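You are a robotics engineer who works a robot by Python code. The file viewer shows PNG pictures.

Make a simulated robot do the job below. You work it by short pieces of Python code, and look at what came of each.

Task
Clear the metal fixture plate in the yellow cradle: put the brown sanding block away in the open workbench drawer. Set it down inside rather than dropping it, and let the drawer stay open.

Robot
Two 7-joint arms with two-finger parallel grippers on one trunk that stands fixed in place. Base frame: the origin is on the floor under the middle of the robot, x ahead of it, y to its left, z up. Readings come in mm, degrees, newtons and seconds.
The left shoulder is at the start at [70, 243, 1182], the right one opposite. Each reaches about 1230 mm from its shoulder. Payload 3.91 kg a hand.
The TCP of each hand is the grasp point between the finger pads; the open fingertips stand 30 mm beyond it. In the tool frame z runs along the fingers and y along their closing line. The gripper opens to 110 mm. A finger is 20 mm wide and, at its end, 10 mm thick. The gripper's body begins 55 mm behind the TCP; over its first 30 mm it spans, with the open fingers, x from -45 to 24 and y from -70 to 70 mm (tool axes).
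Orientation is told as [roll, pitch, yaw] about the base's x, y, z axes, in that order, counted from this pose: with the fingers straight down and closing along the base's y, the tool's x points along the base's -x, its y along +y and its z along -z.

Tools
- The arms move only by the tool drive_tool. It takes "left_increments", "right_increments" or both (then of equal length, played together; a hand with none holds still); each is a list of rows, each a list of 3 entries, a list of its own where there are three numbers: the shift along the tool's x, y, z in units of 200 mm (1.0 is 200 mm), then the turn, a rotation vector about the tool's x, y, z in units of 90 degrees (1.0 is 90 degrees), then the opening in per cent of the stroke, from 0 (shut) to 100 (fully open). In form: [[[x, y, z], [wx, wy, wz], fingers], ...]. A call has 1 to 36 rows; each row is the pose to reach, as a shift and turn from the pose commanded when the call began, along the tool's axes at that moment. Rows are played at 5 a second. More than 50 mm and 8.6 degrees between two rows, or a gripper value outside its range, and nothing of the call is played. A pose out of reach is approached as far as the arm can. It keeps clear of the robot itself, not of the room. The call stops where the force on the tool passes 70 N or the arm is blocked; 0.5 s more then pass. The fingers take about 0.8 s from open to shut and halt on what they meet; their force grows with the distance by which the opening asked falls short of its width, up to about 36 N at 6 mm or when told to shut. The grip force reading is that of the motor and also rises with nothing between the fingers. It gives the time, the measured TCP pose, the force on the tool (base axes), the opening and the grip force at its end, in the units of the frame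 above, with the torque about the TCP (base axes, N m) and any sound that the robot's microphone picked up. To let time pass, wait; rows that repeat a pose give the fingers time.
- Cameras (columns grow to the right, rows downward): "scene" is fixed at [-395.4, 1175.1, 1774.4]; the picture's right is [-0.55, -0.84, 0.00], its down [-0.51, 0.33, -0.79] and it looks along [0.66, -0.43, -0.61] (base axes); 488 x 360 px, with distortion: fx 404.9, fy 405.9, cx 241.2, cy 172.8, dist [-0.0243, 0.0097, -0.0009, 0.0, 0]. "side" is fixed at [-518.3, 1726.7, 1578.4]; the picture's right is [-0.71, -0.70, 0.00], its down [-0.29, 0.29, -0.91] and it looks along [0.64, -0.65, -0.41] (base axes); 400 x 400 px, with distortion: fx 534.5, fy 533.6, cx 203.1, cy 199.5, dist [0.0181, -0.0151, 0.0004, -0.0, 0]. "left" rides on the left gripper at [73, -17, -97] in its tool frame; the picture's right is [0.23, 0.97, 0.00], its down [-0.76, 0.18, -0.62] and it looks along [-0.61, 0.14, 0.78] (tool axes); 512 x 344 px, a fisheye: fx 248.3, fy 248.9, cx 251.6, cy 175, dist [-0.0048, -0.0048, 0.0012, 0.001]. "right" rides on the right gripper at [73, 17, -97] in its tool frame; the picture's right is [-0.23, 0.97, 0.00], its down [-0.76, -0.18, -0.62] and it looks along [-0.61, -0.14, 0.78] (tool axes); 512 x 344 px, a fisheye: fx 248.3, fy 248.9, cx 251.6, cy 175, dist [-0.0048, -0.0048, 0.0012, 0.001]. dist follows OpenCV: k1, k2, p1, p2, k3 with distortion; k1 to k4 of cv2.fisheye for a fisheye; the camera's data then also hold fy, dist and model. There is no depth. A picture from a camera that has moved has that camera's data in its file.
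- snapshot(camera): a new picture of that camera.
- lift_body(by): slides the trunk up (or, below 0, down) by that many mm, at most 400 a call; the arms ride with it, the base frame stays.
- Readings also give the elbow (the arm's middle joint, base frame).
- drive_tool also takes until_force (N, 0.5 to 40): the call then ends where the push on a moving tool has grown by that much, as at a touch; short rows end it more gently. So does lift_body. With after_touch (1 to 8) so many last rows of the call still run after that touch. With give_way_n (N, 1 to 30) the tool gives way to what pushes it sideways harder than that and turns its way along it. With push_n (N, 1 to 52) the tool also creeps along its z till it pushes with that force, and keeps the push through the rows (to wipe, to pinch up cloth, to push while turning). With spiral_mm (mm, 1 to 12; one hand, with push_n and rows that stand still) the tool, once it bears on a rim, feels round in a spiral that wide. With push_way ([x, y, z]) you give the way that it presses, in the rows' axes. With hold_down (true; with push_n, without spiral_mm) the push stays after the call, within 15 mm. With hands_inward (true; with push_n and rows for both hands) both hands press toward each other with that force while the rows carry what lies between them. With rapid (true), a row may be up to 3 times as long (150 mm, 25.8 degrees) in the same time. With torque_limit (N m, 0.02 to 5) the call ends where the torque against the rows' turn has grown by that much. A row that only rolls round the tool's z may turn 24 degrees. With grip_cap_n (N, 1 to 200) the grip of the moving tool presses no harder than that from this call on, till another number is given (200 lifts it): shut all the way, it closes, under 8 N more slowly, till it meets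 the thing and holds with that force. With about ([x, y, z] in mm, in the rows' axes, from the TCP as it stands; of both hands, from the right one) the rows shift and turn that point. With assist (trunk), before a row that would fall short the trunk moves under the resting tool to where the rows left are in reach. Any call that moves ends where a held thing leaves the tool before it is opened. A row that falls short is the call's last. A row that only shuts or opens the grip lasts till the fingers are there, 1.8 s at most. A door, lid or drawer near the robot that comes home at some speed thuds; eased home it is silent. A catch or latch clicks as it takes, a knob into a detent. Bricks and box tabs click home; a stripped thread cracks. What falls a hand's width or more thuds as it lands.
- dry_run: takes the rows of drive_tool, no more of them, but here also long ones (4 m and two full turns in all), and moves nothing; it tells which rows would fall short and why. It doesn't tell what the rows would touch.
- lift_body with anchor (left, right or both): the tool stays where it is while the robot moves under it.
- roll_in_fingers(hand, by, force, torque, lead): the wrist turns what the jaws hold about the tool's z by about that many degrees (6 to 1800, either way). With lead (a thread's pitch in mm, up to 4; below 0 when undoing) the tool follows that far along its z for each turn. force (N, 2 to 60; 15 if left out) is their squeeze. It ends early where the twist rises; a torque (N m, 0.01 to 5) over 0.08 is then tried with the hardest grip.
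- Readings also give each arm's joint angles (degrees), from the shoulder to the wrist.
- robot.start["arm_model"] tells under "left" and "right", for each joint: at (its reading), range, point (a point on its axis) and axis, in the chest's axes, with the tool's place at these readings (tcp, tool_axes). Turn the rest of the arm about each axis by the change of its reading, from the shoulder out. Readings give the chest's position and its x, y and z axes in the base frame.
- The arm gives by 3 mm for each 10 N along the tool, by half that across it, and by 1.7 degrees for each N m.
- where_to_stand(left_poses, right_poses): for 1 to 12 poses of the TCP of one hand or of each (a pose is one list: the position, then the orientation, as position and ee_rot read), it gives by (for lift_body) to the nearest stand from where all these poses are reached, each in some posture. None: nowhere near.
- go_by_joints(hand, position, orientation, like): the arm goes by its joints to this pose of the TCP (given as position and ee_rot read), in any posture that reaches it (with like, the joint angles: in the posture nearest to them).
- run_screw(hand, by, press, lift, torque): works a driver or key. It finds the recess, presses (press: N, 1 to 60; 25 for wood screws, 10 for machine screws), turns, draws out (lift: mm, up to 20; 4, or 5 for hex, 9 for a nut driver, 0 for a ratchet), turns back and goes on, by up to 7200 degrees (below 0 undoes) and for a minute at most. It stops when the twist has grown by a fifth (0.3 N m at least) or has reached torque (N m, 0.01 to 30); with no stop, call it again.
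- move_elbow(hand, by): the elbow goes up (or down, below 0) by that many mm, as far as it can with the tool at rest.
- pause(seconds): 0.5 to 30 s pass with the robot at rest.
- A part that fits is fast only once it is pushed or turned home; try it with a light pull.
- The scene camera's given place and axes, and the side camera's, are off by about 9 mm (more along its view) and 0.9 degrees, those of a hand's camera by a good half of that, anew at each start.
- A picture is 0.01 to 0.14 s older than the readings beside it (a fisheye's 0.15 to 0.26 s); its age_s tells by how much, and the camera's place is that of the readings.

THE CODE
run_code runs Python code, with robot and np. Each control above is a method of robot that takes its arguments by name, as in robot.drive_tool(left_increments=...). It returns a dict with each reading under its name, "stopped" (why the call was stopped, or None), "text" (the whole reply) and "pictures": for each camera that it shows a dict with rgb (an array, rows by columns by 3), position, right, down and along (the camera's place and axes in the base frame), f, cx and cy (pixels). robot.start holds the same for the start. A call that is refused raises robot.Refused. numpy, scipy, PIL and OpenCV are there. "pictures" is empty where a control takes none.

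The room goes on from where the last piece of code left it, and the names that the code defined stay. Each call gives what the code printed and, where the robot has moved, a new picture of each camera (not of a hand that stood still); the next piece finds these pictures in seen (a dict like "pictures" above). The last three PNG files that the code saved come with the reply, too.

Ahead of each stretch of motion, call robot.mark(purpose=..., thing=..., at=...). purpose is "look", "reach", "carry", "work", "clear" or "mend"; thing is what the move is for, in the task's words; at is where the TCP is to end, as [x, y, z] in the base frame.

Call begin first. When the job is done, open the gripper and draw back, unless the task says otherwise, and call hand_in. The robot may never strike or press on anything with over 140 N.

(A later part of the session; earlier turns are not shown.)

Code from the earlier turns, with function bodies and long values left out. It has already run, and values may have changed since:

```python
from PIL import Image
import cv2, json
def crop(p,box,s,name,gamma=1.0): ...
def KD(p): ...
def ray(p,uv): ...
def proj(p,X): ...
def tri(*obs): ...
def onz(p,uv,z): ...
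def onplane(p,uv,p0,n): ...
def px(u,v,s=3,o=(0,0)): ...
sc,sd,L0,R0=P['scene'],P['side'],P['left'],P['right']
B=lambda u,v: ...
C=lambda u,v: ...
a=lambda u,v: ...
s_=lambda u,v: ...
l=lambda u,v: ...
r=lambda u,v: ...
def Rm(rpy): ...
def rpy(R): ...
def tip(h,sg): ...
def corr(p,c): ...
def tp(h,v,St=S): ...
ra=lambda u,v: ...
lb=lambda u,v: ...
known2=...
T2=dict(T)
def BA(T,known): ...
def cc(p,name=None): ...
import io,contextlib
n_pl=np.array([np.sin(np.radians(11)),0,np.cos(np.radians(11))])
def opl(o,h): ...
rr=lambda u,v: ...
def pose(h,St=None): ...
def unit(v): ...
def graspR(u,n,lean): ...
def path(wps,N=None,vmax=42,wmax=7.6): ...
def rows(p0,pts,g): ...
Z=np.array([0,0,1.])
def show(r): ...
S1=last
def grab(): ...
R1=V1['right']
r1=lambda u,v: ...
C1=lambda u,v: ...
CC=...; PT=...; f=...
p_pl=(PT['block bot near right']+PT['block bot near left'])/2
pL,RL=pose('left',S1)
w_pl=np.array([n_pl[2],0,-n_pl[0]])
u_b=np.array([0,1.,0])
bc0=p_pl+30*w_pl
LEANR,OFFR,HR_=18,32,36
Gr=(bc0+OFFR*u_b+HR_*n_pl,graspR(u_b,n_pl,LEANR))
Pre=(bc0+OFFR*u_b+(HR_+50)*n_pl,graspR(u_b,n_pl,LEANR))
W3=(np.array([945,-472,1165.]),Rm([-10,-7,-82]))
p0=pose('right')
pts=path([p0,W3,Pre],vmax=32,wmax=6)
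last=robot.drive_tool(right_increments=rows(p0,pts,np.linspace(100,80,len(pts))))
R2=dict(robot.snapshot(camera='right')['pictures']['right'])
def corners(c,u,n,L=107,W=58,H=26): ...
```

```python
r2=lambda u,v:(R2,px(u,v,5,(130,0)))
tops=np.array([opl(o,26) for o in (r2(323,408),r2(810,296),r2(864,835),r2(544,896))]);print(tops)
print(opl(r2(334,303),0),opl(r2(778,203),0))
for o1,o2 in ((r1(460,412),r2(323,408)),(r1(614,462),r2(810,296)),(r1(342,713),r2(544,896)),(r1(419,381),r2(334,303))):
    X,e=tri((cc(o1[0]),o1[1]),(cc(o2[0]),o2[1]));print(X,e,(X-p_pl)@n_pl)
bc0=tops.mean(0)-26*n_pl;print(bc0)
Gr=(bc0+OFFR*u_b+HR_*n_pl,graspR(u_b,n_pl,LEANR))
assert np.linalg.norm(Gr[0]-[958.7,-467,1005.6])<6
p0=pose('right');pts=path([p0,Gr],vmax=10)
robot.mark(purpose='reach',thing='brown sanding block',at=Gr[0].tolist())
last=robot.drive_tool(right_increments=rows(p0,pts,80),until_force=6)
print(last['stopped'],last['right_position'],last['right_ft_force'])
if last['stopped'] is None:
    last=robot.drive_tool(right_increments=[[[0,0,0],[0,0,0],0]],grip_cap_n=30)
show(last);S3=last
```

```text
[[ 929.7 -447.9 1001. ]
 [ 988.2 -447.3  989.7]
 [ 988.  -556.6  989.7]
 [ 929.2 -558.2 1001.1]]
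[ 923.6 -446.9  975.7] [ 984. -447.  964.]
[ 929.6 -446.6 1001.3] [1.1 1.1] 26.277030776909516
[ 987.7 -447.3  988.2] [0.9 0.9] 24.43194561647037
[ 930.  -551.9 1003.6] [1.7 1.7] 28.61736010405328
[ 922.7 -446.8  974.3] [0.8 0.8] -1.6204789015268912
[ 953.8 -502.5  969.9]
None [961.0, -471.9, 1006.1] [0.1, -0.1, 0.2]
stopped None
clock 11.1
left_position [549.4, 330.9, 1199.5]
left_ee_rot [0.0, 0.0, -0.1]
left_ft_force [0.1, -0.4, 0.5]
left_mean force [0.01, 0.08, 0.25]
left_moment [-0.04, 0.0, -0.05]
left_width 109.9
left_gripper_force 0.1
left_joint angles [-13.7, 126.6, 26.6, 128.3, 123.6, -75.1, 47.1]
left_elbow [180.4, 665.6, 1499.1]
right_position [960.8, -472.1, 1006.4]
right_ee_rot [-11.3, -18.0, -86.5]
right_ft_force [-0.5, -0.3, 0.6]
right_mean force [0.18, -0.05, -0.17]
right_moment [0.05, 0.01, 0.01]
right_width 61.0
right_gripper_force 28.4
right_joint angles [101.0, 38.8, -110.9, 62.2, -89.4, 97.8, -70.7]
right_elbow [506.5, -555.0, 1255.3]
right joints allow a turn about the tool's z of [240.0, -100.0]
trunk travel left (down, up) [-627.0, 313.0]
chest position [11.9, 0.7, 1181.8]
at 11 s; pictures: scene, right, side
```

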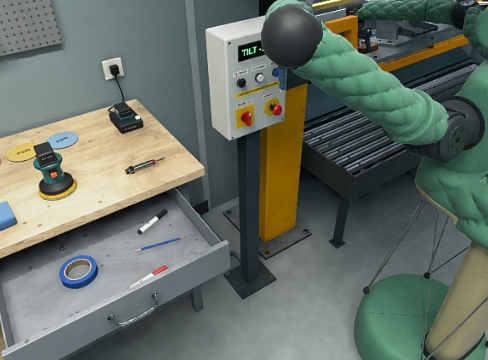

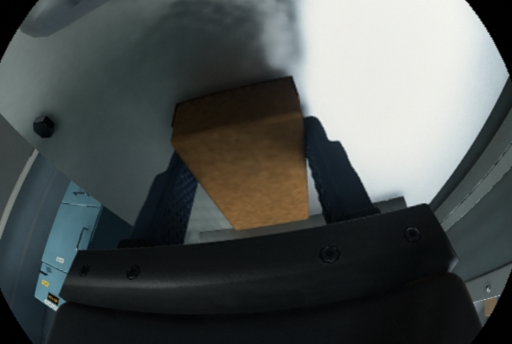

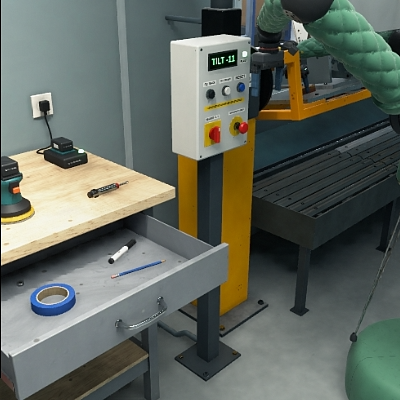

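```python
V3=grab();R3=V3['right']
pg,Rg=pose('right')
Bk=np.stack([u_b,np.cross(n_pl,u_b),n_pl],1)   # block axes
blk_p=Rg.T@(bc0-pg);blk_p[1]=0;blk_R=Rg.T@Bk;print(blk_p,np.array2string(blk_R,precision=3))
yaw=25;uh=-np.array([np.cos(np.radians(yaw)),np.sin(np.radians(yaw)),0]);hc=np.array([490,-20,1080.])
LEANL,OFFL,HL_=30,38,35
HRr=graspR(uh,Z,LEANR);HR=(hc-HRr@blk_p,HRr)
HL=(hc-OFFL*uh+HL_*Z,graspR(-uh,Z,LEANL));HLpre=(HL[0]-75*HL[1][:,2],HL[1])
p0r=pose('right');p0l=pose('left')
wr=[p0r,(pg+70*n_pl+[-8,0,0],Rg),(np.array([840,-465,1125.]),Rm([-6,-18,-72])),(np.array([650,-385,1130.]),Rm([-2,-18,-38])),HR]
ptr=path(wr,vmax=38,wmax=6.5)
wl=[p0l,(np.array([515,215,1200.]),Rm([0,-8,-60])),HLpre]
ptl=path(wl,wmax=7.2);N=max(len(ptr),len(ptl));ptr=path(wr,N,vmax=38,wmax=6.5);ptl=path(wl,N,wmax=7.2);print(N)
def box(x,y,z,st=12): return np.array(np.meshgrid(*[np.linspace(a_,b_,max(2,int((b_-a_)/st)+1)) for a_,b_ in(x,y,z)])).reshape(3,-1).T
def handpts(sg,op=80): return np.vstack([box((-10,10),(op/2,op/2+14),(-55,30),6),box((-10,10),(-op/2-14,-op/2),(-55,30),6),box((-45,24),(-70,70),(-85,-55)),box((-50,40),(-75,75),(-130,-85)),box((-45,45),(-45,45),(-230,-130)),box((50,110),(sg*17-28,sg*17+28),(-135,-88))])
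from scipy.spatial import cKDTree
hr,hl=handpts(1,61),handpts(-1,90)
for (p,R),(q,Q) in zip(ptr,ptl):
    A_=hr@R.T+p;B_=hl@Q.T+q
    dbox=np.linalg.norm(np.maximum(0,np.maximum(np.array([632,272,950])-B_,B_-[795,530,1328])),axis=1).min()
    dpost=np.linalg.norm(np.maximum(0,np.maximum(np.array([785,-280,900])-A_,A_-[1200,-225,1230])),axis=1).min()
    print(p,rpy(R),q,rpy(Q),round(cKDTree(A_).query(B_)[0].min()),round(dbox),round(dpost))
print('gap at handover',cKDTree(hr@HR[1].T+HR[0]).query(handpts(-1,61)@HL[1].T+HL[0])[0].min())
print(robot.dry_run(right_increments=rows(p0r,ptr+[HR],0),left_increments=rows(p0l,ptl+[HL],80))['text'])
for uu in ([0,-1,0],[-1,0,0],[0,1,0]):
    R_=graspR(np.array(uu,float),Z,LEANL);print(robot.where_to_stand(left_poses=[[*(np.array([505,1040,782])+38*np.array(uu)),*rpy(R_)]])['text'])
```

```text
[-17.2   0.   44.9] [[ 0.949 -0.002 -0.314]
 [-0.001 -1.     0.005]
 [-0.314 -0.004 -0.949]]
27
[ 962.4 -472.1 1015.4] [-11.3 -18.  -86.5] [ 548.   328.2 1199.5] [-0.1 -0.2 -1.5] 709 32 45
[ 965.2 -472.1 1041.2] [-11.4 -18.  -86.7] [ 544.   320.2 1199.6] [-0.3 -0.7 -5.8] 703 32 45
[ 966.2 -472.1 1071. ] [-11.4 -18.  -86.7] [ 538.4  308.3 1199.7] [ -0.5  -1.6 -12.1] 694 31 45
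[ 957.7 -471.8 1089.4] [-10.7 -18.  -85.2] [ 533.2  296.4 1199.8] [ -0.5  -2.4 -18.4] 681 31 44
[ 929.  -470.5 1105.1] [ -9.5 -17.9 -82.4] [ 528.5  284.4 1199.9] [ -0.4  -3.3 -24.7] 653 31 40
[ 890.1 -468.5 1117.1] [ -8.  -17.9 -78.4] [ 524.4  272.3 1199.9] [ -0.2  -4.2 -31. ] 620 31 35
[ 851.6 -466.  1124. ] [ -6.5 -18.  -73.8] [ 520.9  260.1 1200. ] [ -0.1  -5.  -37.4] 589 32 31
[ 820.1 -462.2 1126. ] [ -5.2 -18.  -68.7] [ 518.2  247.7 1200. ] [  0.1  -5.8 -43.7] 565 32 26
[ 787.7 -454.4 1127.3] [ -4.2 -18.1 -63.5] [ 516.3  235.3 1200. ] [  0.1  -6.6 -49.9] 539 38 24
[ 754.8 -443.1 1128.3] [ -3.4 -18.1 -58.2] [ 515.2  222.8 1200. ] [  0.1  -7.5 -56.2] 509 50 54
[ 722.7 -429.2 1129.1] [ -2.9 -18.1 -52.7] [ 515.   210.2 1200. ] [ -0.1  -8.3 -62.4] 476 57 59
[ 692.6 -413.5 1129.6] [ -2.5 -18.1 -47.3] [ 515.2  197.4 1199.8] [ -0.4  -9.3 -68.5] 446 60 79
[ 665.9 -396.8 1129.9] [ -2.2 -18.  -41.8] [ 515.7  184.6 1199.4] [ -0.9 -10.4 -74.6] 418 58 88
[ 643.6 -379.8 1130. ] [ -1.9 -18.  -36.4] [ 516.5  171.8 1198.7] [ -1.4 -11.6 -80.7] 395 54 92
[ 622.9 -361.2 1129.9] [ -1.7 -17.9 -31. ] [ 517.5  158.8 1197.9] [ -2.  -12.9 -86.7] 373 57 107
[ 602.6 -340.5 1129.6] [ -1.5 -17.9 -25.7] [ 519.   145.8 1196.9] [ -2.5 -14.3 -92.7] 349 67 128
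[ 583.  -317.7 1129.2] [ -1.3 -17.9 -20.5] [ 520.8  132.7 1195.8] [ -3.  -15.8 -98.8] 315 72 152
[ 564.3 -293.  1128.6] [ -1.1 -17.8 -15.3] [ 523.   119.5 1194.5] [  -3.4  -17.4 -104.8] 283 56 176
[ 546.4 -266.3 1127.8] [ -1.  -17.8 -10.2] [ 525.7  106.2 1193. ] [  -3.7  -19.1 -110.8] 247 49 201
[ 529.7 -237.7 1126.9] [ -0.8 -17.8  -5.1] [ 528.8   92.8 1191.4] [  -3.8  -20.9 -116.9] 203 56 227
[ 514.3 -207.2 1125.8] [ -0.7 -17.8  -0. ] [ 532.5   79.3 1189.7] [  -3.7  -22.6 -123.1] 161 62 245
[ 500.4 -175.  1124.5] [ -0.6 -17.8   5. ] [ 536.6   65.8 1187.9] [  -3.5  -24.3 -129.4] 124 66 253
[ 488. -141. 1123.] [ -0.4 -17.8  10.1] [ 541.3   52.1 1186. ] [  -2.9  -26.  -135.7] 93 82 260
[ 477.4 -105.3 1121.2] [ -0.3 -17.9  15.2] [ 546.6   38.4 1184. ] [  -2.2  -27.5 -142.2] 78 104 271
[ 468.7  -68.  1119.3] [ -0.1 -17.9  20.3] [ 552.5   24.6 1181.9] [  -1.2  -28.9 -148.9] 65 127 286
[ 464.   -41.7 1117.9] [ -0.  -18.   23.8] [ 556.9   15.1 1180.4] [  -0.3  -29.7 -153.5] 61 145 298
[ 462.6  -32.8 1117.4] [  0. -18.  25.] [ 558.4   11.9 1180. ] [  -0.  -30. -155.] 61 151 302
gap at handover 25.832784886977926
every row is in reach
by: 0.0
by: -200.0
by: None
at 11 s; pictures: scene, side
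```

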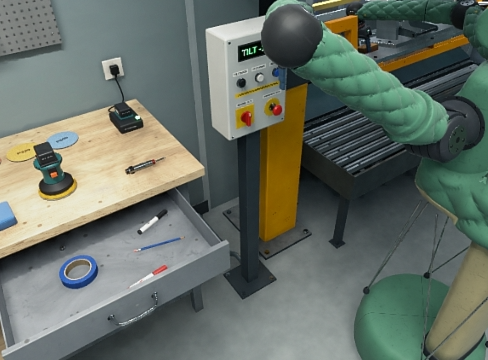

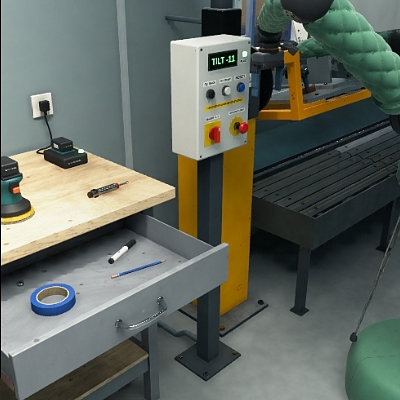

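```python
wr=[p0r,(pg+70*n_pl+[-8,-4,0],Rg),(np.array([835,-492,1125.]),Rm([-6,-16,-72])),(np.array([645,-405,1130.]),Rm([-2,-18,-38])),HR]
wl=[p0l,(np.array([495,215,1200.]),Rm([0,-8,-60])),HLpre]
N=max(len(path(wr,vmax=38,wmax=6.5)),len(path(wl,wmax=7.2)));ptr=path(wr,N,vmax=38,wmax=6.5);ptl=path(wl,N,wmax=7.2);print(N)
def dbx(A_,lo,hi): return np.linalg.norm(np.maximum(0,np.maximum(np.array(lo)-A_,A_-np.array(hi))),axis=1).min()
print(min(dbx(hr@R.T+p,[785,-280,900],[1200,-225,1230]) for p,R in ptr),min(dbx(hl@R.T+p,[632,272,950],[795,530,1328]) for p,R in ptl))
ud=np.array([0,-1.,0]);RD=graspR(ud,Z,LEANL);dc=np.array([503,1040,746.])
PL=(dc+OFFL*ud+HL_*Z,RD)
wd=[HL,(np.array([450,200,1130.]),Rm([0,-25,-105])),(np.array([430,480,1100.]),Rm([0,-22,-35])),(np.array([470,800,1020.]),Rm([0,-27,45])),(PL[0]+[0,0,150],RD),PL]
full=ptl[2::3]+[HLpre,HL]+path(wd,24)
print(len(full),robot.dry_run(left_increments=rows(p0l,full,80))['text'])
```

```text
27
45.5415688777191 33.023020405222496
35 every row is in reach
at 11 s; pictures: scene, side
```

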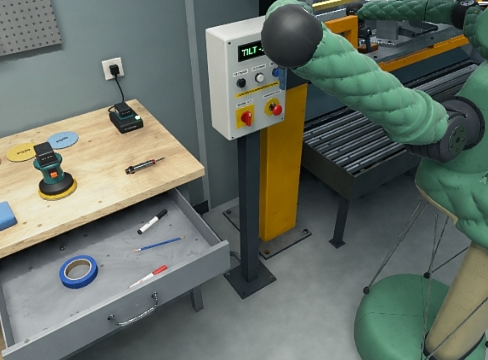

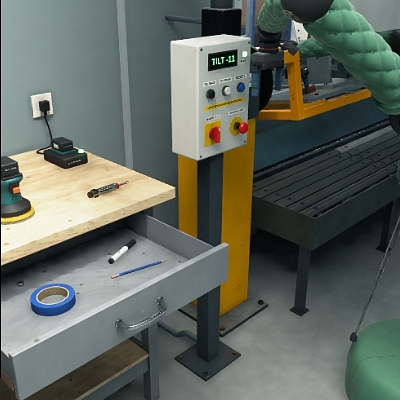

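```python
robot.mark(purpose='carry',thing='brown sanding block',at=HR[0].tolist())
last=robot.drive_tool(right_increments=rows(p0r,ptr,0),left_increments=rows(p0l,ptl,np.linspace(100,80,N)));show(last);S4=last
```

```text
stopped None
clock 17.3
left_position [531.1, 54.8, 1188.6]
left_ee_rot [-3.1, -25.9, -135.7]
left_ft_force [-0.9, 0.4, -0.5]
left_moment [0.02, 0.0, 0.01]
left_width 90.8
left_gripper_force 0.0
left_joint angles [-52.0, 139.0, 68.4, 122.7, 141.6, -71.4, -69.1]
left_elbow [415.3, 572.8, 1440.2]
right_position [500.4, -177.1, 1123.7]
right_ee_rot [-0.5, -17.7, 5.4]
right_ft_force [-0.4, 0.3, -0.2]
right_moment [0.0, 0.01, 0.02]
right_width 61.0
right_gripper_force 27.8
right_joint angles [118.4, 56.6, -99.9, 144.6, -87.7, 83.7, -97.6]
right_elbow [364.0, -674.9, 1330.3]
right hand out of reach, approached as far as the arm can row 23 (row 23: joint 4 at its end (1 is at the shoulder); short by 38.0 mm and 5.0 degrees)
left joints allow a turn about the tool's z of [110.0, -250.0]
right joints allow a turn about the tool's z of [270.0, -70.0]
trunk travel left (down, up) [-627.0, 313.0]
chest position [8.9, -0.9, 1182.1]
at 17 s; pictures: scene, right, left, side
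```

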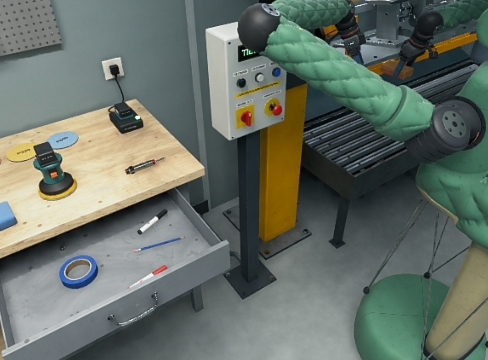

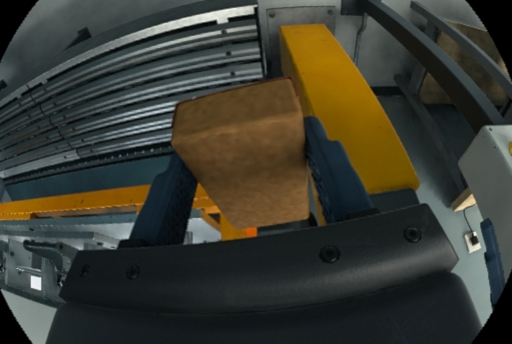

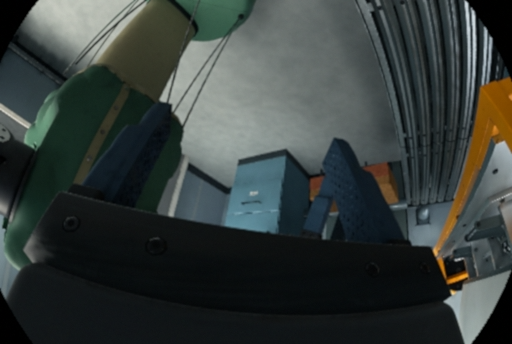

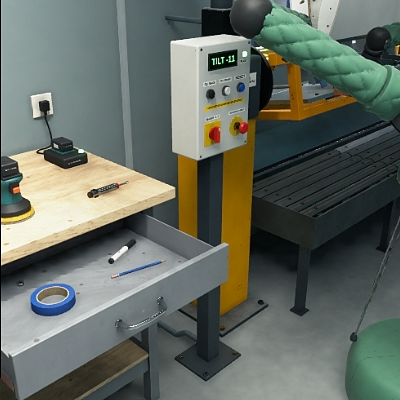

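```python
V4=grab()
yaw=30;uh=-np.array([np.cos(np.radians(yaw)),np.sin(np.radians(yaw)),0]);hc=np.array([545,-55,1085.])
HRr=graspR(uh,Z,LEANR);HR=(hc-HRr@blk_p,HRr)
HL=(hc-OFFL*uh+HL_*Z,graspR(-uh,Z,LEANL));HLpre=(HL[0]-70*HL[1][:,2],HL[1])
p0r=pose('right');p0l=pose('left')
N=7;ptr=path([p0r,HR],N);ptl=path([p0l,HLpre],N)
print([round(cKDTree(hr@R.T+p).query(hl@Q.T+q)[0].min()) for (p,R),(q,Q) in zip(ptr,ptl)],HR[0],HLpre[0])
print(S4['text'])
print(robot.dry_run(right_increments=rows(p0r,ptr+[HR],0),left_increments=rows(p0l,ptl+[HL],80))['text'])
```

```text
[104, 86, 72, 73, 61, 61, 61] [ 518.9  -70.1 1122.4] [ 608.2  -18.5 1180.6]
clock: 17.3
left_position: [531.1, 54.8, 1188.6]
left_ee_rot: [-3.1, -25.9, -135.7]
left_ft_force: [-0.9, 0.4, -0.5]
left_moment: [0.02, 0.0, 0.01]
left_width: 90.8
left_gripper_force: 0.0
left_joint angles: [-52.0, 139.0, 68.4, 122.7, 141.6, -71.4, -69.1]
left_elbow: [415.3, 572.8, 1440.2]
right_position: [500.4, -177.1, 1123.7]
right_ee_rot: [-0.5, -17.7, 5.4]
right_ft_force: [-0.4, 0.3, -0.2]
right_moment: [0.0, 0.01, 0.02]
right_width: 61.0
right_gripper_force: 27.8
right_joint angles: [118.4, 56.6, -99.9, 144.6, -87.7, 83.7, -97.6]
right_elbow: [364.0, -674.9, 1330.3]
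right hand out of reach, approached as far as the arm can: row 23 (row 23: joint 4 at its end (1 is at the shoulder); short by 38.0 mm and 5.0 degrees)
left joints allow a turn about the tool's z of: [110.0, -250.0]
right joints allow a turn about the tool's z of: [270.0, -70.0]
trunk travel left (down, up): [-627.0, 313.0]
chest position: [8.9, -0.9, 1182.1]
chest axes: [[1.0, -0.0001, -0.0079], [0.0002, 1.0, 0.0006], [0.0079, -0.0007, 1.0]]
left hand would fall short: row 6, 7, 8 (row 6: joint 1, 2 at its end (1 is at the shoulder); short by 8.0 mm and 1.0 degrees; another posture of the arm reaches the last pose; with assist the robot looks for a place from which the rows are in reach)
at 17 s; pictures: scene, side
```

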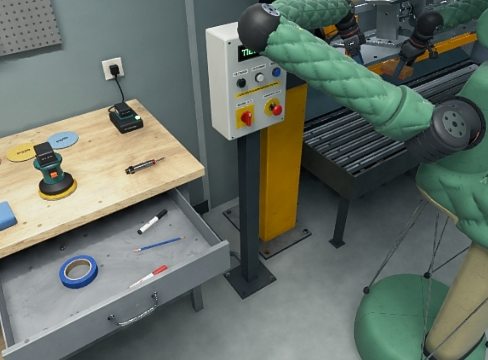

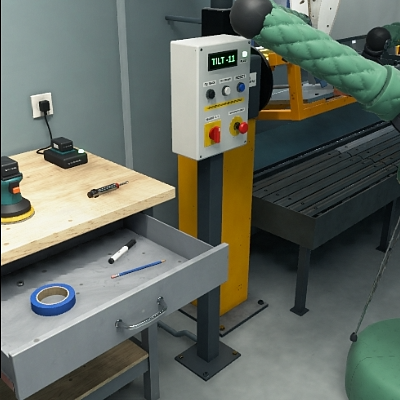

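```python
def handover(hc,yaw,back=60):
    uh=-np.array([np.cos(np.radians(yaw)),np.sin(np.radians(yaw)),0]);hc=np.array(hc,float)
    HRr=graspR(uh,Z,LEANR);HR=(hc-HRr@blk_p,HRr)
    HL=(hc-OFFL*uh+HL_*Z,graspR(-uh,Z,LEANL));return uh,HR,HL,(HL[0]-back*HL[1][:,2],HL[1])
for hc_,yw in (([490,30,1090],42),([500,20,1090],42),([480,40,1090],45),([510,10,1090],45)):
    uh,HR,HL,HLpre=handover(hc_,yw)
    ptr=path([p0r,(np.array([500,-90,1125.]),Rm([0,-18,22])),HR],vmax=34,wmax=6.5);N=len(ptr);ptl=path([p0l,HLpre],N)
    print(hc_,N,min(round(cKDTree(hr@R.T+p).query(hl@Q.T+q)[0].min()) for (p,R),(q,Q) in zip(ptr,ptl)),round(min(dbx(hl@R.T+p,[632,272,950],[795,530,1328]) for p,R in ptl)),'wristdist',np.linalg.norm(HR[0]-190*HR[1][:,2]-[70,-243,1182]).round(),HLpre[0],robot.dry_run(right_increments=rows(p0r,ptr+[HR]*3,0),left_increments=rows(p0l,ptl+path([HLpre,HL],3),80))['text'])
```

```text
[490, 30, 1090] 8 59 54 wristdist 432.0 [ 540.5   75.5 1177. ] every row is in reach
[500, 20, 1090] 8 59 64 wristdist 436.0 [ 550.5   65.5 1177. ] every row is in reach
[480, 40, 1090] 8 58 42 wristdist 430.0 [ 528.1   88.1 1177. ] every row is in reach
[510, 10, 1090] 8 58 67 wristdist 441.0 [ 558.1   58.1 1177. ] every row is in reach
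at 17 s; pictures: scene, side
```

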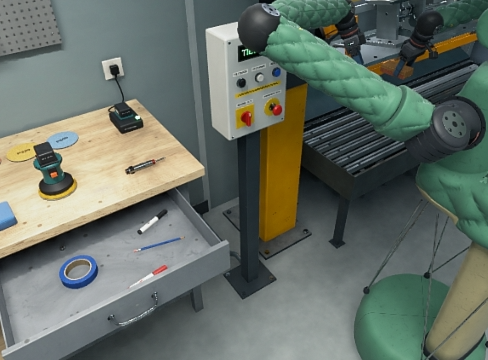

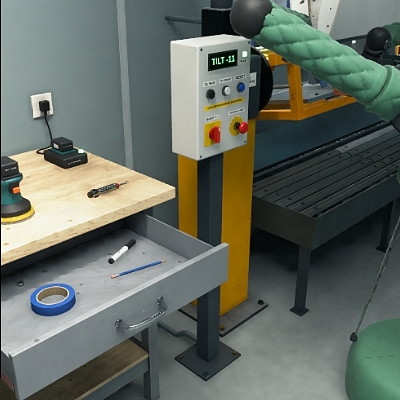

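```python
hc=np.array([500,20,1090.]);uh,HR,HL,HLpre=handover(hc,42)
ptr=path([p0r,(np.array([510,-90,1125.]),Rm([0,-18,22])),HR],vmax=34,wmax=6.5);N=len(ptr);ptl=path([p0l,HLpre],N)
ri,li=rows(p0r,ptr,0),rows(p0l,ptl,82)
t=robot.dry_run(right_increments=ri,left_increments=li)['text'];print(t);assert 'every row' in t
robot.mark(purpose='carry',thing='brown sanding block',at=HR[0].tolist())
last=robot.drive_tool(right_increments=ri,left_increments=li);show(last);S5=last
def snap(c):
    p=dict(robot.snapshot(camera=c)['pictures'][c]);p['name']=c;return p
L5=snap('left');R5=snap('right')
crop(L5,(130,20,390,240),5,'a.png',0.75);crop(R5,(130,40,390,260),5,'b.png',0.75)
pr,Rr=pose('right');bc=pr+Rr@blk_p;Bk=Rr@blk_R
print((proj(cc(L5),corners(bc,Bk[:,0],Bk[:,2],110,59))-[130,20])*5+2)
print((proj(cc(R5),corners(bc,Bk[:,0],Bk[:,2],110,59))-[130,40])*5+2)
```

```text
every row is in reach
stopped None
clock 20.0
left_position [552.8, 62.9, 1176.0]
left_ee_rot [0.0, -30.0, -137.8]
left_ft_force [-0.5, -0.5, 0.7]
left_moment [-0.02, -0.02, 0.0]
left_width 90.8
left_gripper_force 0.1
left_joint angles [-55.1, 137.1, 68.8, 121.1, 142.2, -70.0, -73.6]
left_elbow [424.4, 587.9, 1413.0]
right_position [477.9, -2.6, 1128.8]
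right_ee_rot [0.1, -17.9, 41.5]
right_ft_force [-0.1, -0.2, -0.6]
right_moment [0.01, 0.01, 0.02]
right_width 61.0
right_gripper_force 28.1
right_joint angles [114.3, 36.6, -93.9, 140.0, -85.6, 73.6, -116.8]
right_elbow [490.1, -533.3, 1368.2]
left joints allow a turn about the tool's z of [100.0, -260.0]
right joints allow a turn about the tool's z of [290.0, -50.0]
trunk travel left (down, up) [-627.0, 313.0]
chest position [10.6, 0.4, 1181.8]
[[664.6 631. ]
 [391.1 577.2]
 [438.1 184.2]
 [852.6 281.2]
 [652.6 741.9]
 [366.7 688.1]
 [396.9 319.1]
 [852.8 421. ]]
[[253.2 307. ]
 [808.6 177.3]
 [868.  736.4]
 [527.6 795.8]
 [218.  483.7]
 [865.3 342.8]
 [896.3 876.3]
 [533.7 935.1]]
at 20 s; pictures: scene, right, left, side, a.png, b.png
```

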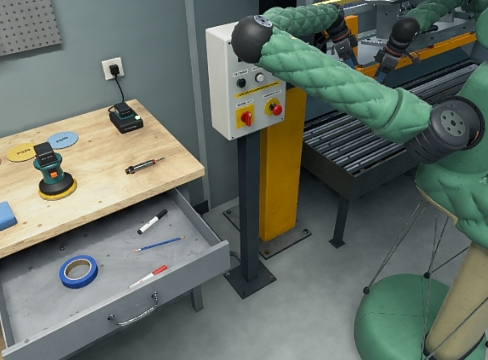

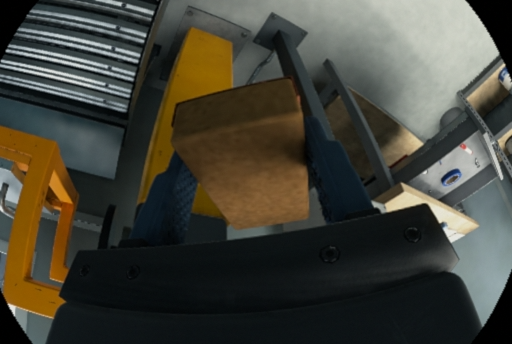

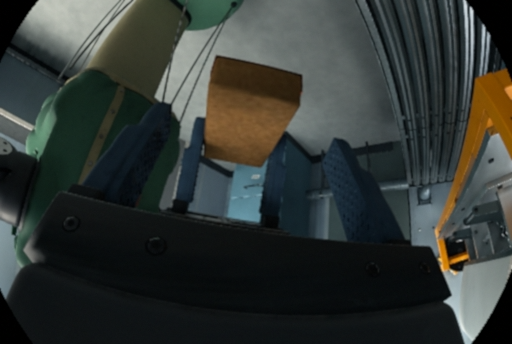

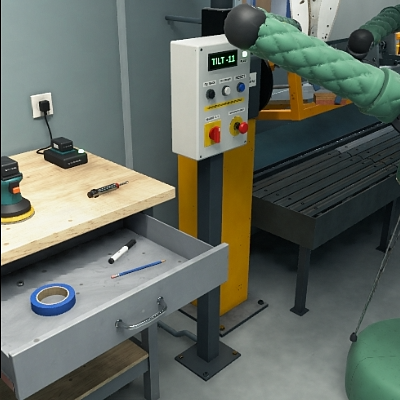

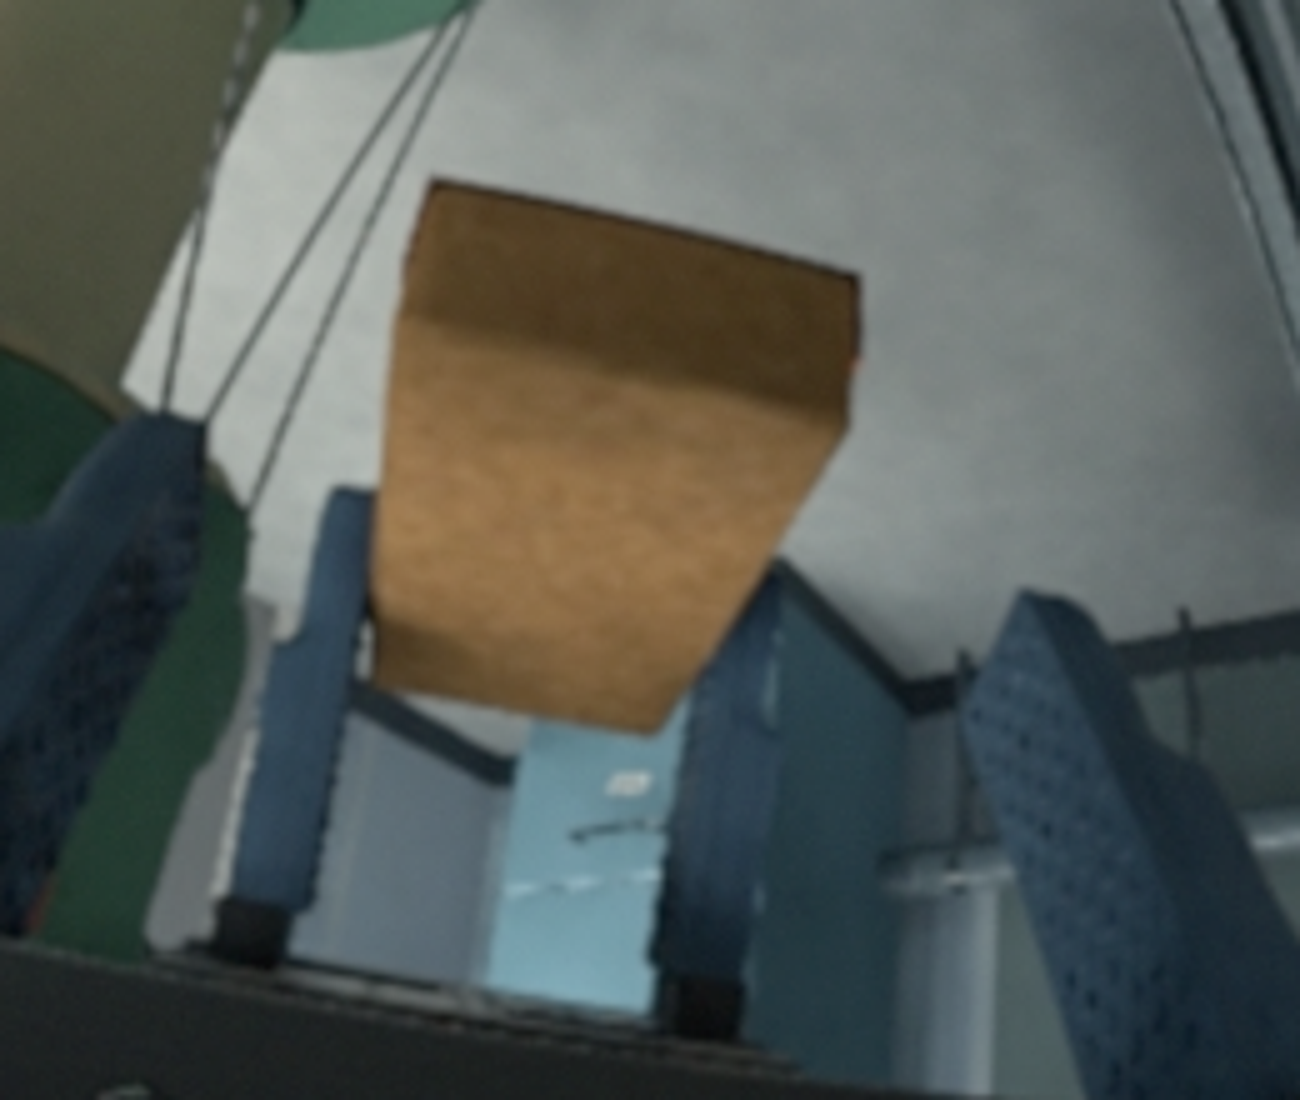

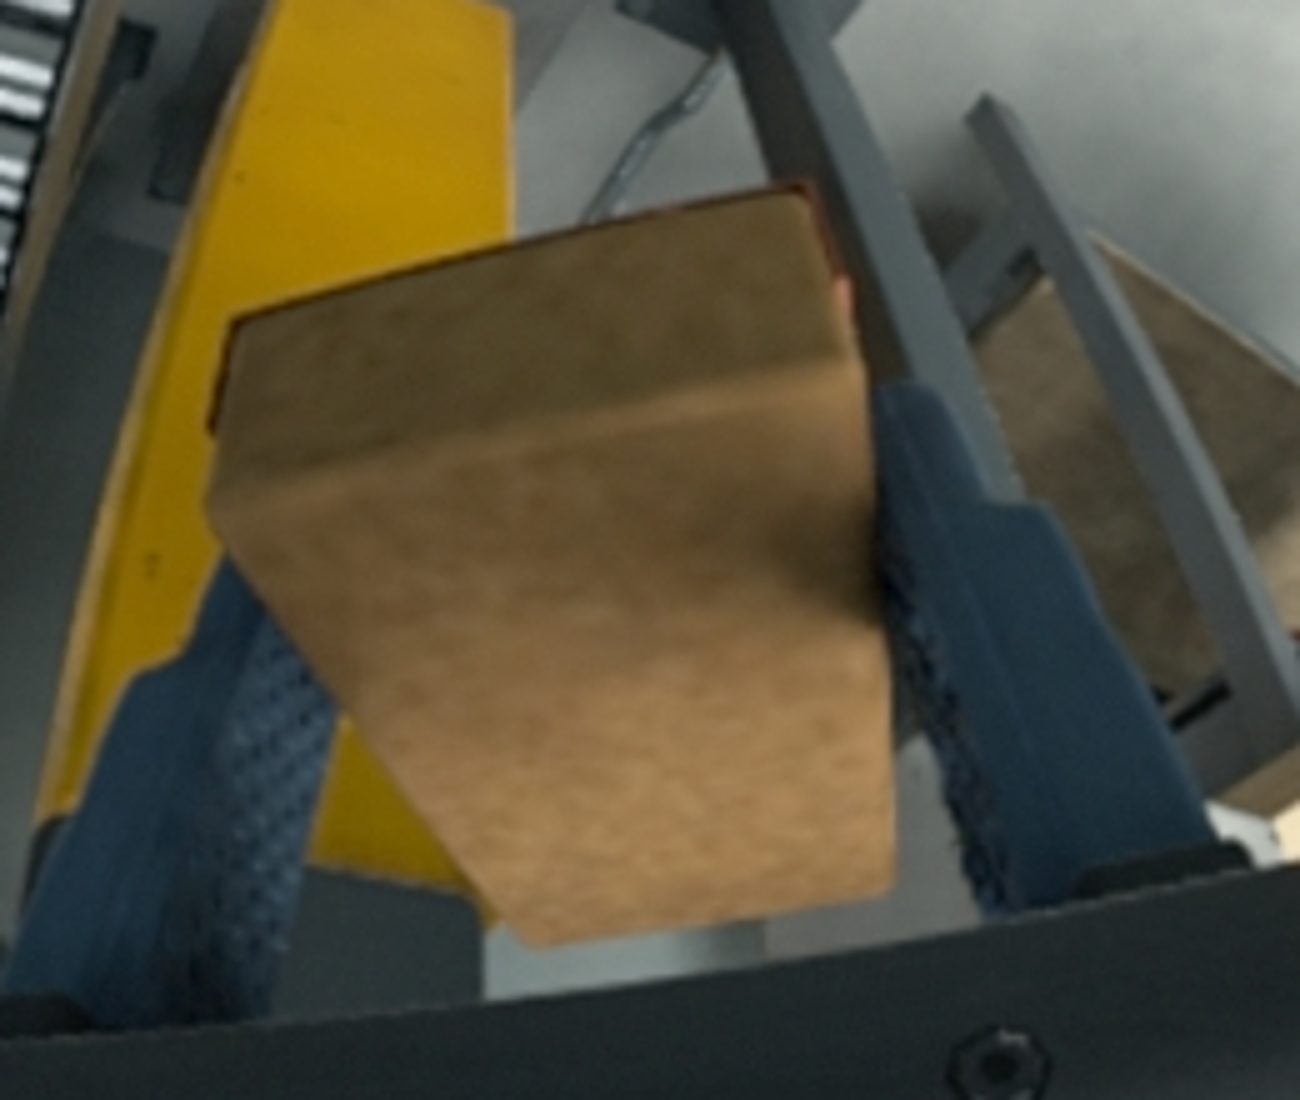

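```python
HL=(bc-OFFL*Bk[:,0]+35.5*Bk[:,2],graspR(-Bk[:,0],Bk[:,2],LEANL))
p0l=pose('left');li=rows(p0l,path([p0l,HL],vmax=10),82)
t=robot.dry_run(left_increments=li)['text'];print(t,HL[0]);assert 'every row' in t
robot.mark(purpose='reach',thing='brown sanding block',at=HL[0].tolist())
last=robot.drive_tool(left_increments=li,until_force=5)
print(last['stopped'],last['left_position'],last['left_ft_force'],last['right_position'])
pl_,Rl_=pose('left');pr,Rr=pose('right');off=Rl_.T@(pr+Rr@blk_p-pl_);print(off)
if last['stopped'] is None and np.linalg.norm(pl_-HL[0])<4 and abs(off[1])<2.5:
    last=robot.drive_tool(left_increments=[[[0,0,0],[0,0,0],0]],grip_cap_n=30)
show(last);S6=last
```

```text
every row is in reach [ 529.    42.9 1126.6]
None [527.8, 42.1, 1127.6] [1.0, 0.9, -0.1] [477.9, -2.8, 1128.8]
[-13.6   0.5  50. ]
stopped None
clock 24.4
left_position [527.9, 41.7, 1126.6]
left_ee_rot [0.2, -30.7, -138.8]
left_ft_force [-0.2, 0.2, 0.0]
left_mean force [-0.25, -0.06, 0.3]
left_moment [0.01, -0.05, 0.05]
left_width 61.4
left_gripper_force 27.7
left_joint angles [-58.1, 138.6, 67.8, 124.8, 138.9, -64.5, -72.2]
left_elbow [439.2, 575.3, 1398.2]
right_position [477.9, -2.7, 1128.6]
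right_ee_rot [0.1, -17.8, 41.5]
right_ft_force [-0.1, 0.9, -1.1]
right_mean force [-0.02, 0.13, -0.86]
right_moment [-0.04, 0.11, -0.02]
right_width 61.0
right_gripper_force 27.6
right_joint angles [114.4, 36.6, -93.9, 139.9, -85.5, 73.7, -116.8]
right_elbow [490.1, -533.3, 1368.2]
left joints allow a turn about the tool's z of [100.0, -260.0]
trunk travel left (down, up) [-627.0, 313.0]
chest position [10.7, 0.3, 1181.3]
at 24 s; pictures: scene, left, side
```

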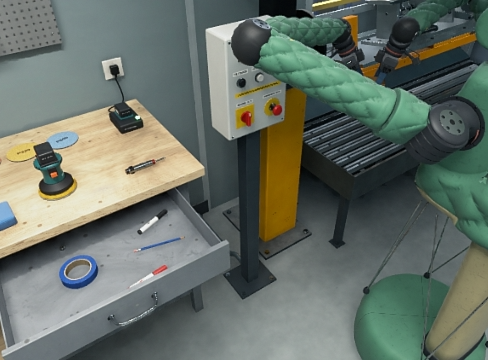

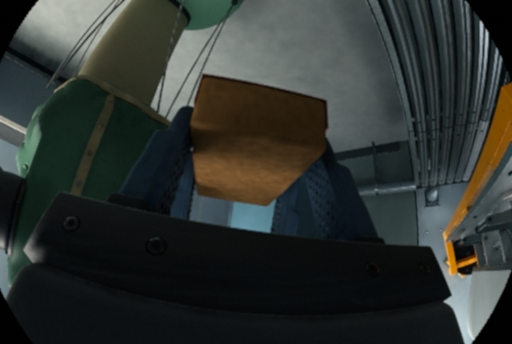

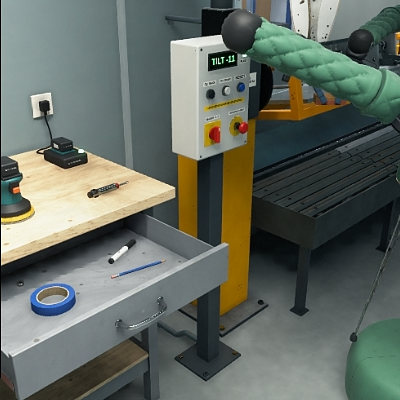

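```python
L6=snap('left')
pl_,Rl_=pose('left');pr,Rr=pose('right')
blkL_p=Rl_.T@(pr+Rr@blk_p-pl_);blkL_R=Rl_.T@Rr@blk_R;print(blkL_p,np.array2string(blkL_R,precision=3))
p0r=(pr,Rr);RP=(np.array([510,-150,1235.]),Rm([0,-10,25]))
ptr=path([p0r,(pr+55*Z+18*uh,Rr),RP],vmax=30)
print([round(cKDTree(handpts(1,110)@R.T+p).query(handpts(-1,61)@Rl_.T+pl_)[0].min()) for p,R in ptr])
ri=rows(p0r,[p0r]*3+ptr,100)
t=robot.dry_run(right_increments=ri)['text'];print(t);assert 'every row' in t
robot.mark(purpose='clear',thing='brown sanding block',at=RP[0].tolist())
last=robot.drive_tool(right_increments=ri);show(last);S7=last
L7=snap('left')
crop(np.hstack([L6['rgb'][40:240,150:370],L7['rgb'][40:240,150:370]]),(0,0,440,200),3,'a.png',0.7)
```

```text
[-13.5   0.1  49.3] [[-0.864  0.004 -0.503]
 [ 0.005  1.     0.   ]
 [ 0.503 -0.002 -0.864]]
[28, 38, 56, 65, 66, 70, 75, 82, 90, 95, 96]
every row is in reach
stopped None
clock 28.8
left_position [528.0, 41.1, 1126.7]
left_ee_rot [0.1, -30.6, -138.8]
left_ft_force [0.4, -1.2, 0.3]
left_moment [0.03, -0.04, 0.0]
left_width 61.3
left_gripper_force 27.5
left_joint angles [-58.2, 138.7, 67.7, 124.7, 138.8, -64.4, -72.3]
left_elbow [442.5, 573.7, 1397.5]
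right_position [509.0, -147.6, 1233.3]
right_ee_rot [0.0, -10.1, 25.3]
right_ft_force [-0.4, -0.5, 0.0]
right_moment [0.02, -0.02, 0.03]
right_width 109.7
right_gripper_force 0.1
right_joint angles [122.3, 52.6, -91.0, 134.3, -67.7, 88.3, -122.8]
right_elbow [369.3, -653.1, 1374.0]
right joints allow a turn about the tool's z of [320.0, -50.0]
trunk travel left (down, up) [-627.0, 313.0]
chest position [10.3, -2.0, 1181.8]
at 29 s; pictures: scene, right, side, a.png
```

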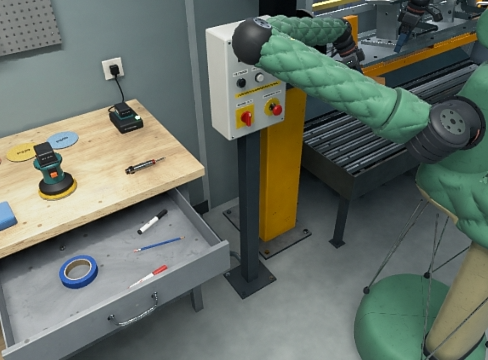

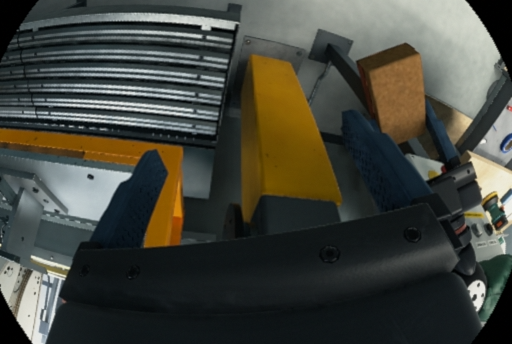

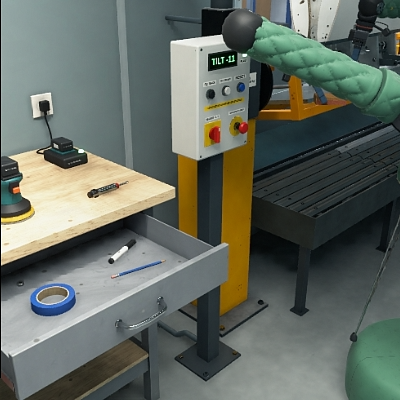

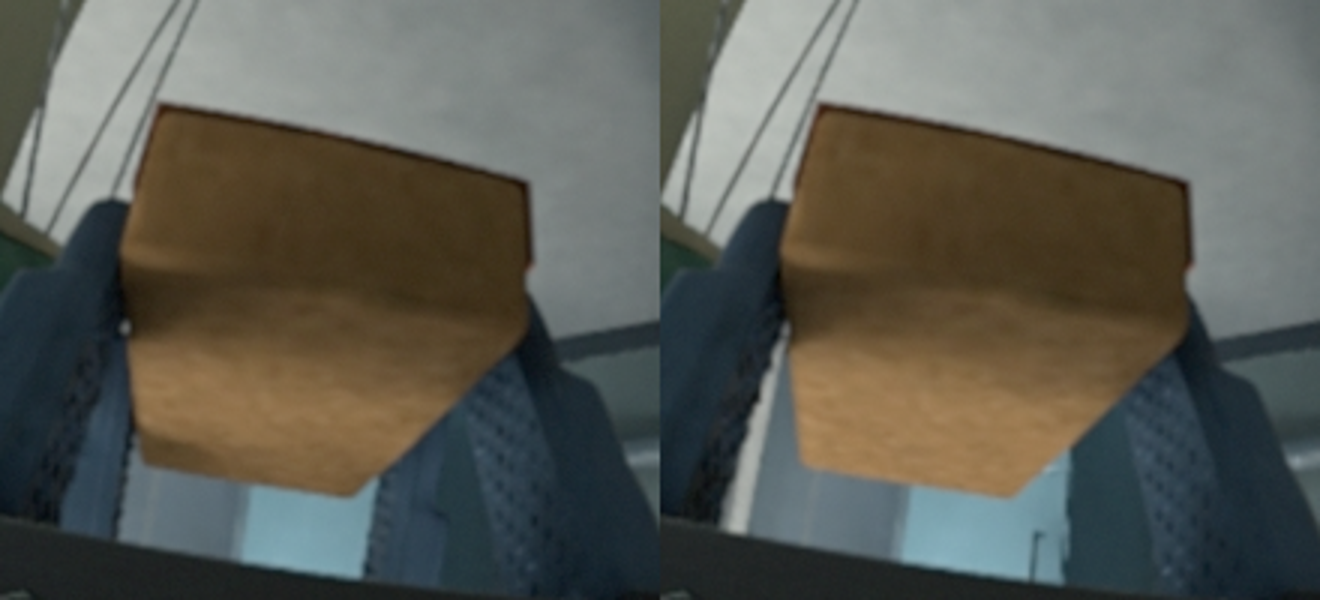

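```python
p0l=pose('left')
LE=np.degrees(np.arctan2(-blkL_R[0,2],-blkL_R[2,2]));print(LE)
RD=Rm([0,-LE,90]);dc=np.array([500,1042,746.])
PL=(dc-RD@blkL_p,RD);print(PL[0])
Rw=lambda y:Rm([0,-LE,y])
wd=[p0l,(np.array([490,150,1140.]),Rw(-98)),(np.array([480,430,1140.]),Rw(-45)),(np.array([480,760,1070.]),Rw(22)),(np.array([496,965,960.]),Rw(74)),(PL[0]+[0,0,85],RD)]
ptl=path(wd,wmax=7.8);print(len(ptl))
blk=(box((-55,55),(-31,31),(0,26))@blkL_R.T)+blkL_p;hl2=np.vstack([handpts(-1,61),blk]);pr,Rr=pose('right')
for p,R in ptl:
    A_=hl2@R.T+p
    print(p,rpy(R),'box',round(dbx(A_,[625,272,950],[795,530,1328])),'wall',round(min(dbx(A_,[330,750,700],[660,770,845]),dbx(A_,[328,748,700],[352,1390,857]),dbx(A_,[650,648,850],[1300,2000,897]))),'R',round(cKDTree(handpts(1,110)@Rr.T+pr).query(A_)[0].min()),'wr',np.linalg.norm(p-190*R[:,2]-[70,243,1182]).round())
print(robot.dry_run(left_increments=rows(p0l,ptl+[PL],0))['text'])
def overlay(p,pts,box_,s,name):
    im=np.array(Image.fromarray(p['rgb']).crop(box_).resize(((box_[2]-box_[0])*s,(box_[3]-box_[1])*s),Image.BICUBIC))
    for poly in pts:
        q=((proj(cc(p),poly)-box_[:2]+.5)*s).astype(np.int32);cv2.polylines(im,[q],True,(255,255,0),1)
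    Image.fromarray(im).save(name)
ft=[corners(dc,np.array([0,1.,0]),Z,110,61)[:4],corners(dc+[0,-25,0],np.array([0,1.,0]),Z,30,105)[:4]]
overlay(sc,ft,(0,180,240,360),5,'a.png');overlay(L0,ft,(400,0,512,200),5,'b.png')
```

```text
30.174968775894946
[ 500.1 1005.5  781.8]
32
[ 525.8   43.9 1127.5] [   0.1  -30.6 -137. ] box 84 wall 540 R 95 wr 554.0
[ 519.2   53.7 1130. ] [   0.1  -30.5 -131.7] box 73 wall 530 R 96 wr 538.0
[ 510.1   71.1 1133.5] [   0.   -30.4 -123.9] box 68 wall 516 R 99 wr 515.0
[ 502.1   91.8 1136.5] [   0.   -30.3 -116.2] box 56 wall 503 R 108 wr 493.0
[ 495.5  115.2 1138.8] [  -0.   -30.3 -108.4] box 45 wall 491 R 124 wr 473.0
[ 491.   140.9 1139.9] [  -0.   -30.2 -100.6] box 61 wall 472 R 146 wr 455.0
[ 488.4  169.8 1140. ] [  0.  -30.1 -92.8] box 57 wall 453 R 174 wr 441.0
[ 486.1  205.5 1140. ] [  0.  -30.1 -85.1] box 69 wall 434 R 207 wr 430.0
[ 484.1  246.5 1140. ] [  0.  -30.1 -77.3] box 68 wall 417 R 242 wr 423.0
[ 482.5  290.7 1140. ] [  0.  -30.1 -69.5] box 72 wall 402 R 283 wr 421.0
[ 481.2  336.3 1140. ] [  0.  -30.1 -61.7] box 73 wall 380 R 329 wr 425.0
[ 480.4  381.3 1140. ] [  0.  -30.2 -54. ] box 66 wall 349 R 376 wr 432.0
[ 480.   423.6 1140. ] [  0.  -30.2 -46.2] box 59 wall 319 R 423 wr 442.0
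[ 480.   463.4 1138.9] [ -0.  -30.2 -38.5] box 54 wall 295 R 469 wr 453.0
[ 480.   503.4 1135.2] [ -0.  -30.2 -30.8] box 51 wall 271 R 516 wr 466.0
[ 480.   543.2 1129.1] [ -0.  -30.2 -23.2] box 49 wall 238 R 551 wr 480.0
[ 480.   582.8 1121.2] [ -0.  -30.2 -15.5] box 63 wall 211 R 587 wr 495.0
[ 480.   621.8 1111.7] [ -0.  -30.2  -7.8] box 76 wall 194 R 623 wr 512.0
[ 480.   659.9 1101.2] [ -0.  -30.2  -0. ] box 113 wall 186 R 658 wr 529.0
[ 480.   697.1 1090.1] [ -0.  -30.2   7.8] box 157 wall 174 R 693 wr 547.0
[ 480.   732.9 1078.8] [ -0.  -30.2  15.7] box 180 wall 163 R 719 wr 566.0
[ 480.   767.3 1067.6] [  0.  -30.2  23.7] box 204 wall 154 R 742 wr 585.0
[ 481.   801.7 1055.9] [  0.  -30.2  31.8] box 232 wall 144 R 765 wr 607.0
[ 483.2  836.  1042.9] [  0.  -30.2  39.9] box 251 wall 134 R 783 wr 632.0
[ 486.   869.3 1028.4] [  0.  -30.2  47.9] box 262 wall 125 R 804 wr 658.0
[ 489.2  900.8 1011.8] [  0.  -30.2  55.8] box 278 wall 115 R 827 wr 685.0
[492.3 929.5 992.9] [  0.  -30.2  63.4] box 286 wall 108 R 851 wr 711.0
[495.  954.6 971.4] [  0.  -30.2  70.7] box 292 wall 103 R 875 wr 737.0
[497.  975.3 944.9] [ -0.  -30.2  77.5] box 301 wall 104 R 898 wr 761.0
[498.7 992.5 906.7] [ -0.  -30.2  84.1] box 312 wall 98 R 922 wr 785.0
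[ 499.7 1002.5  876.9] [ -0.  -30.2  88.5] box 320 wall 83 R 939 wr 802.0
[ 500.1 1005.5  866.8] [  0.  -30.2  90. ] box 323 wall 78 R 944 wr 808.0
every row is in reach
at 29 s; pictures: scene, side, a.png, b.png
```

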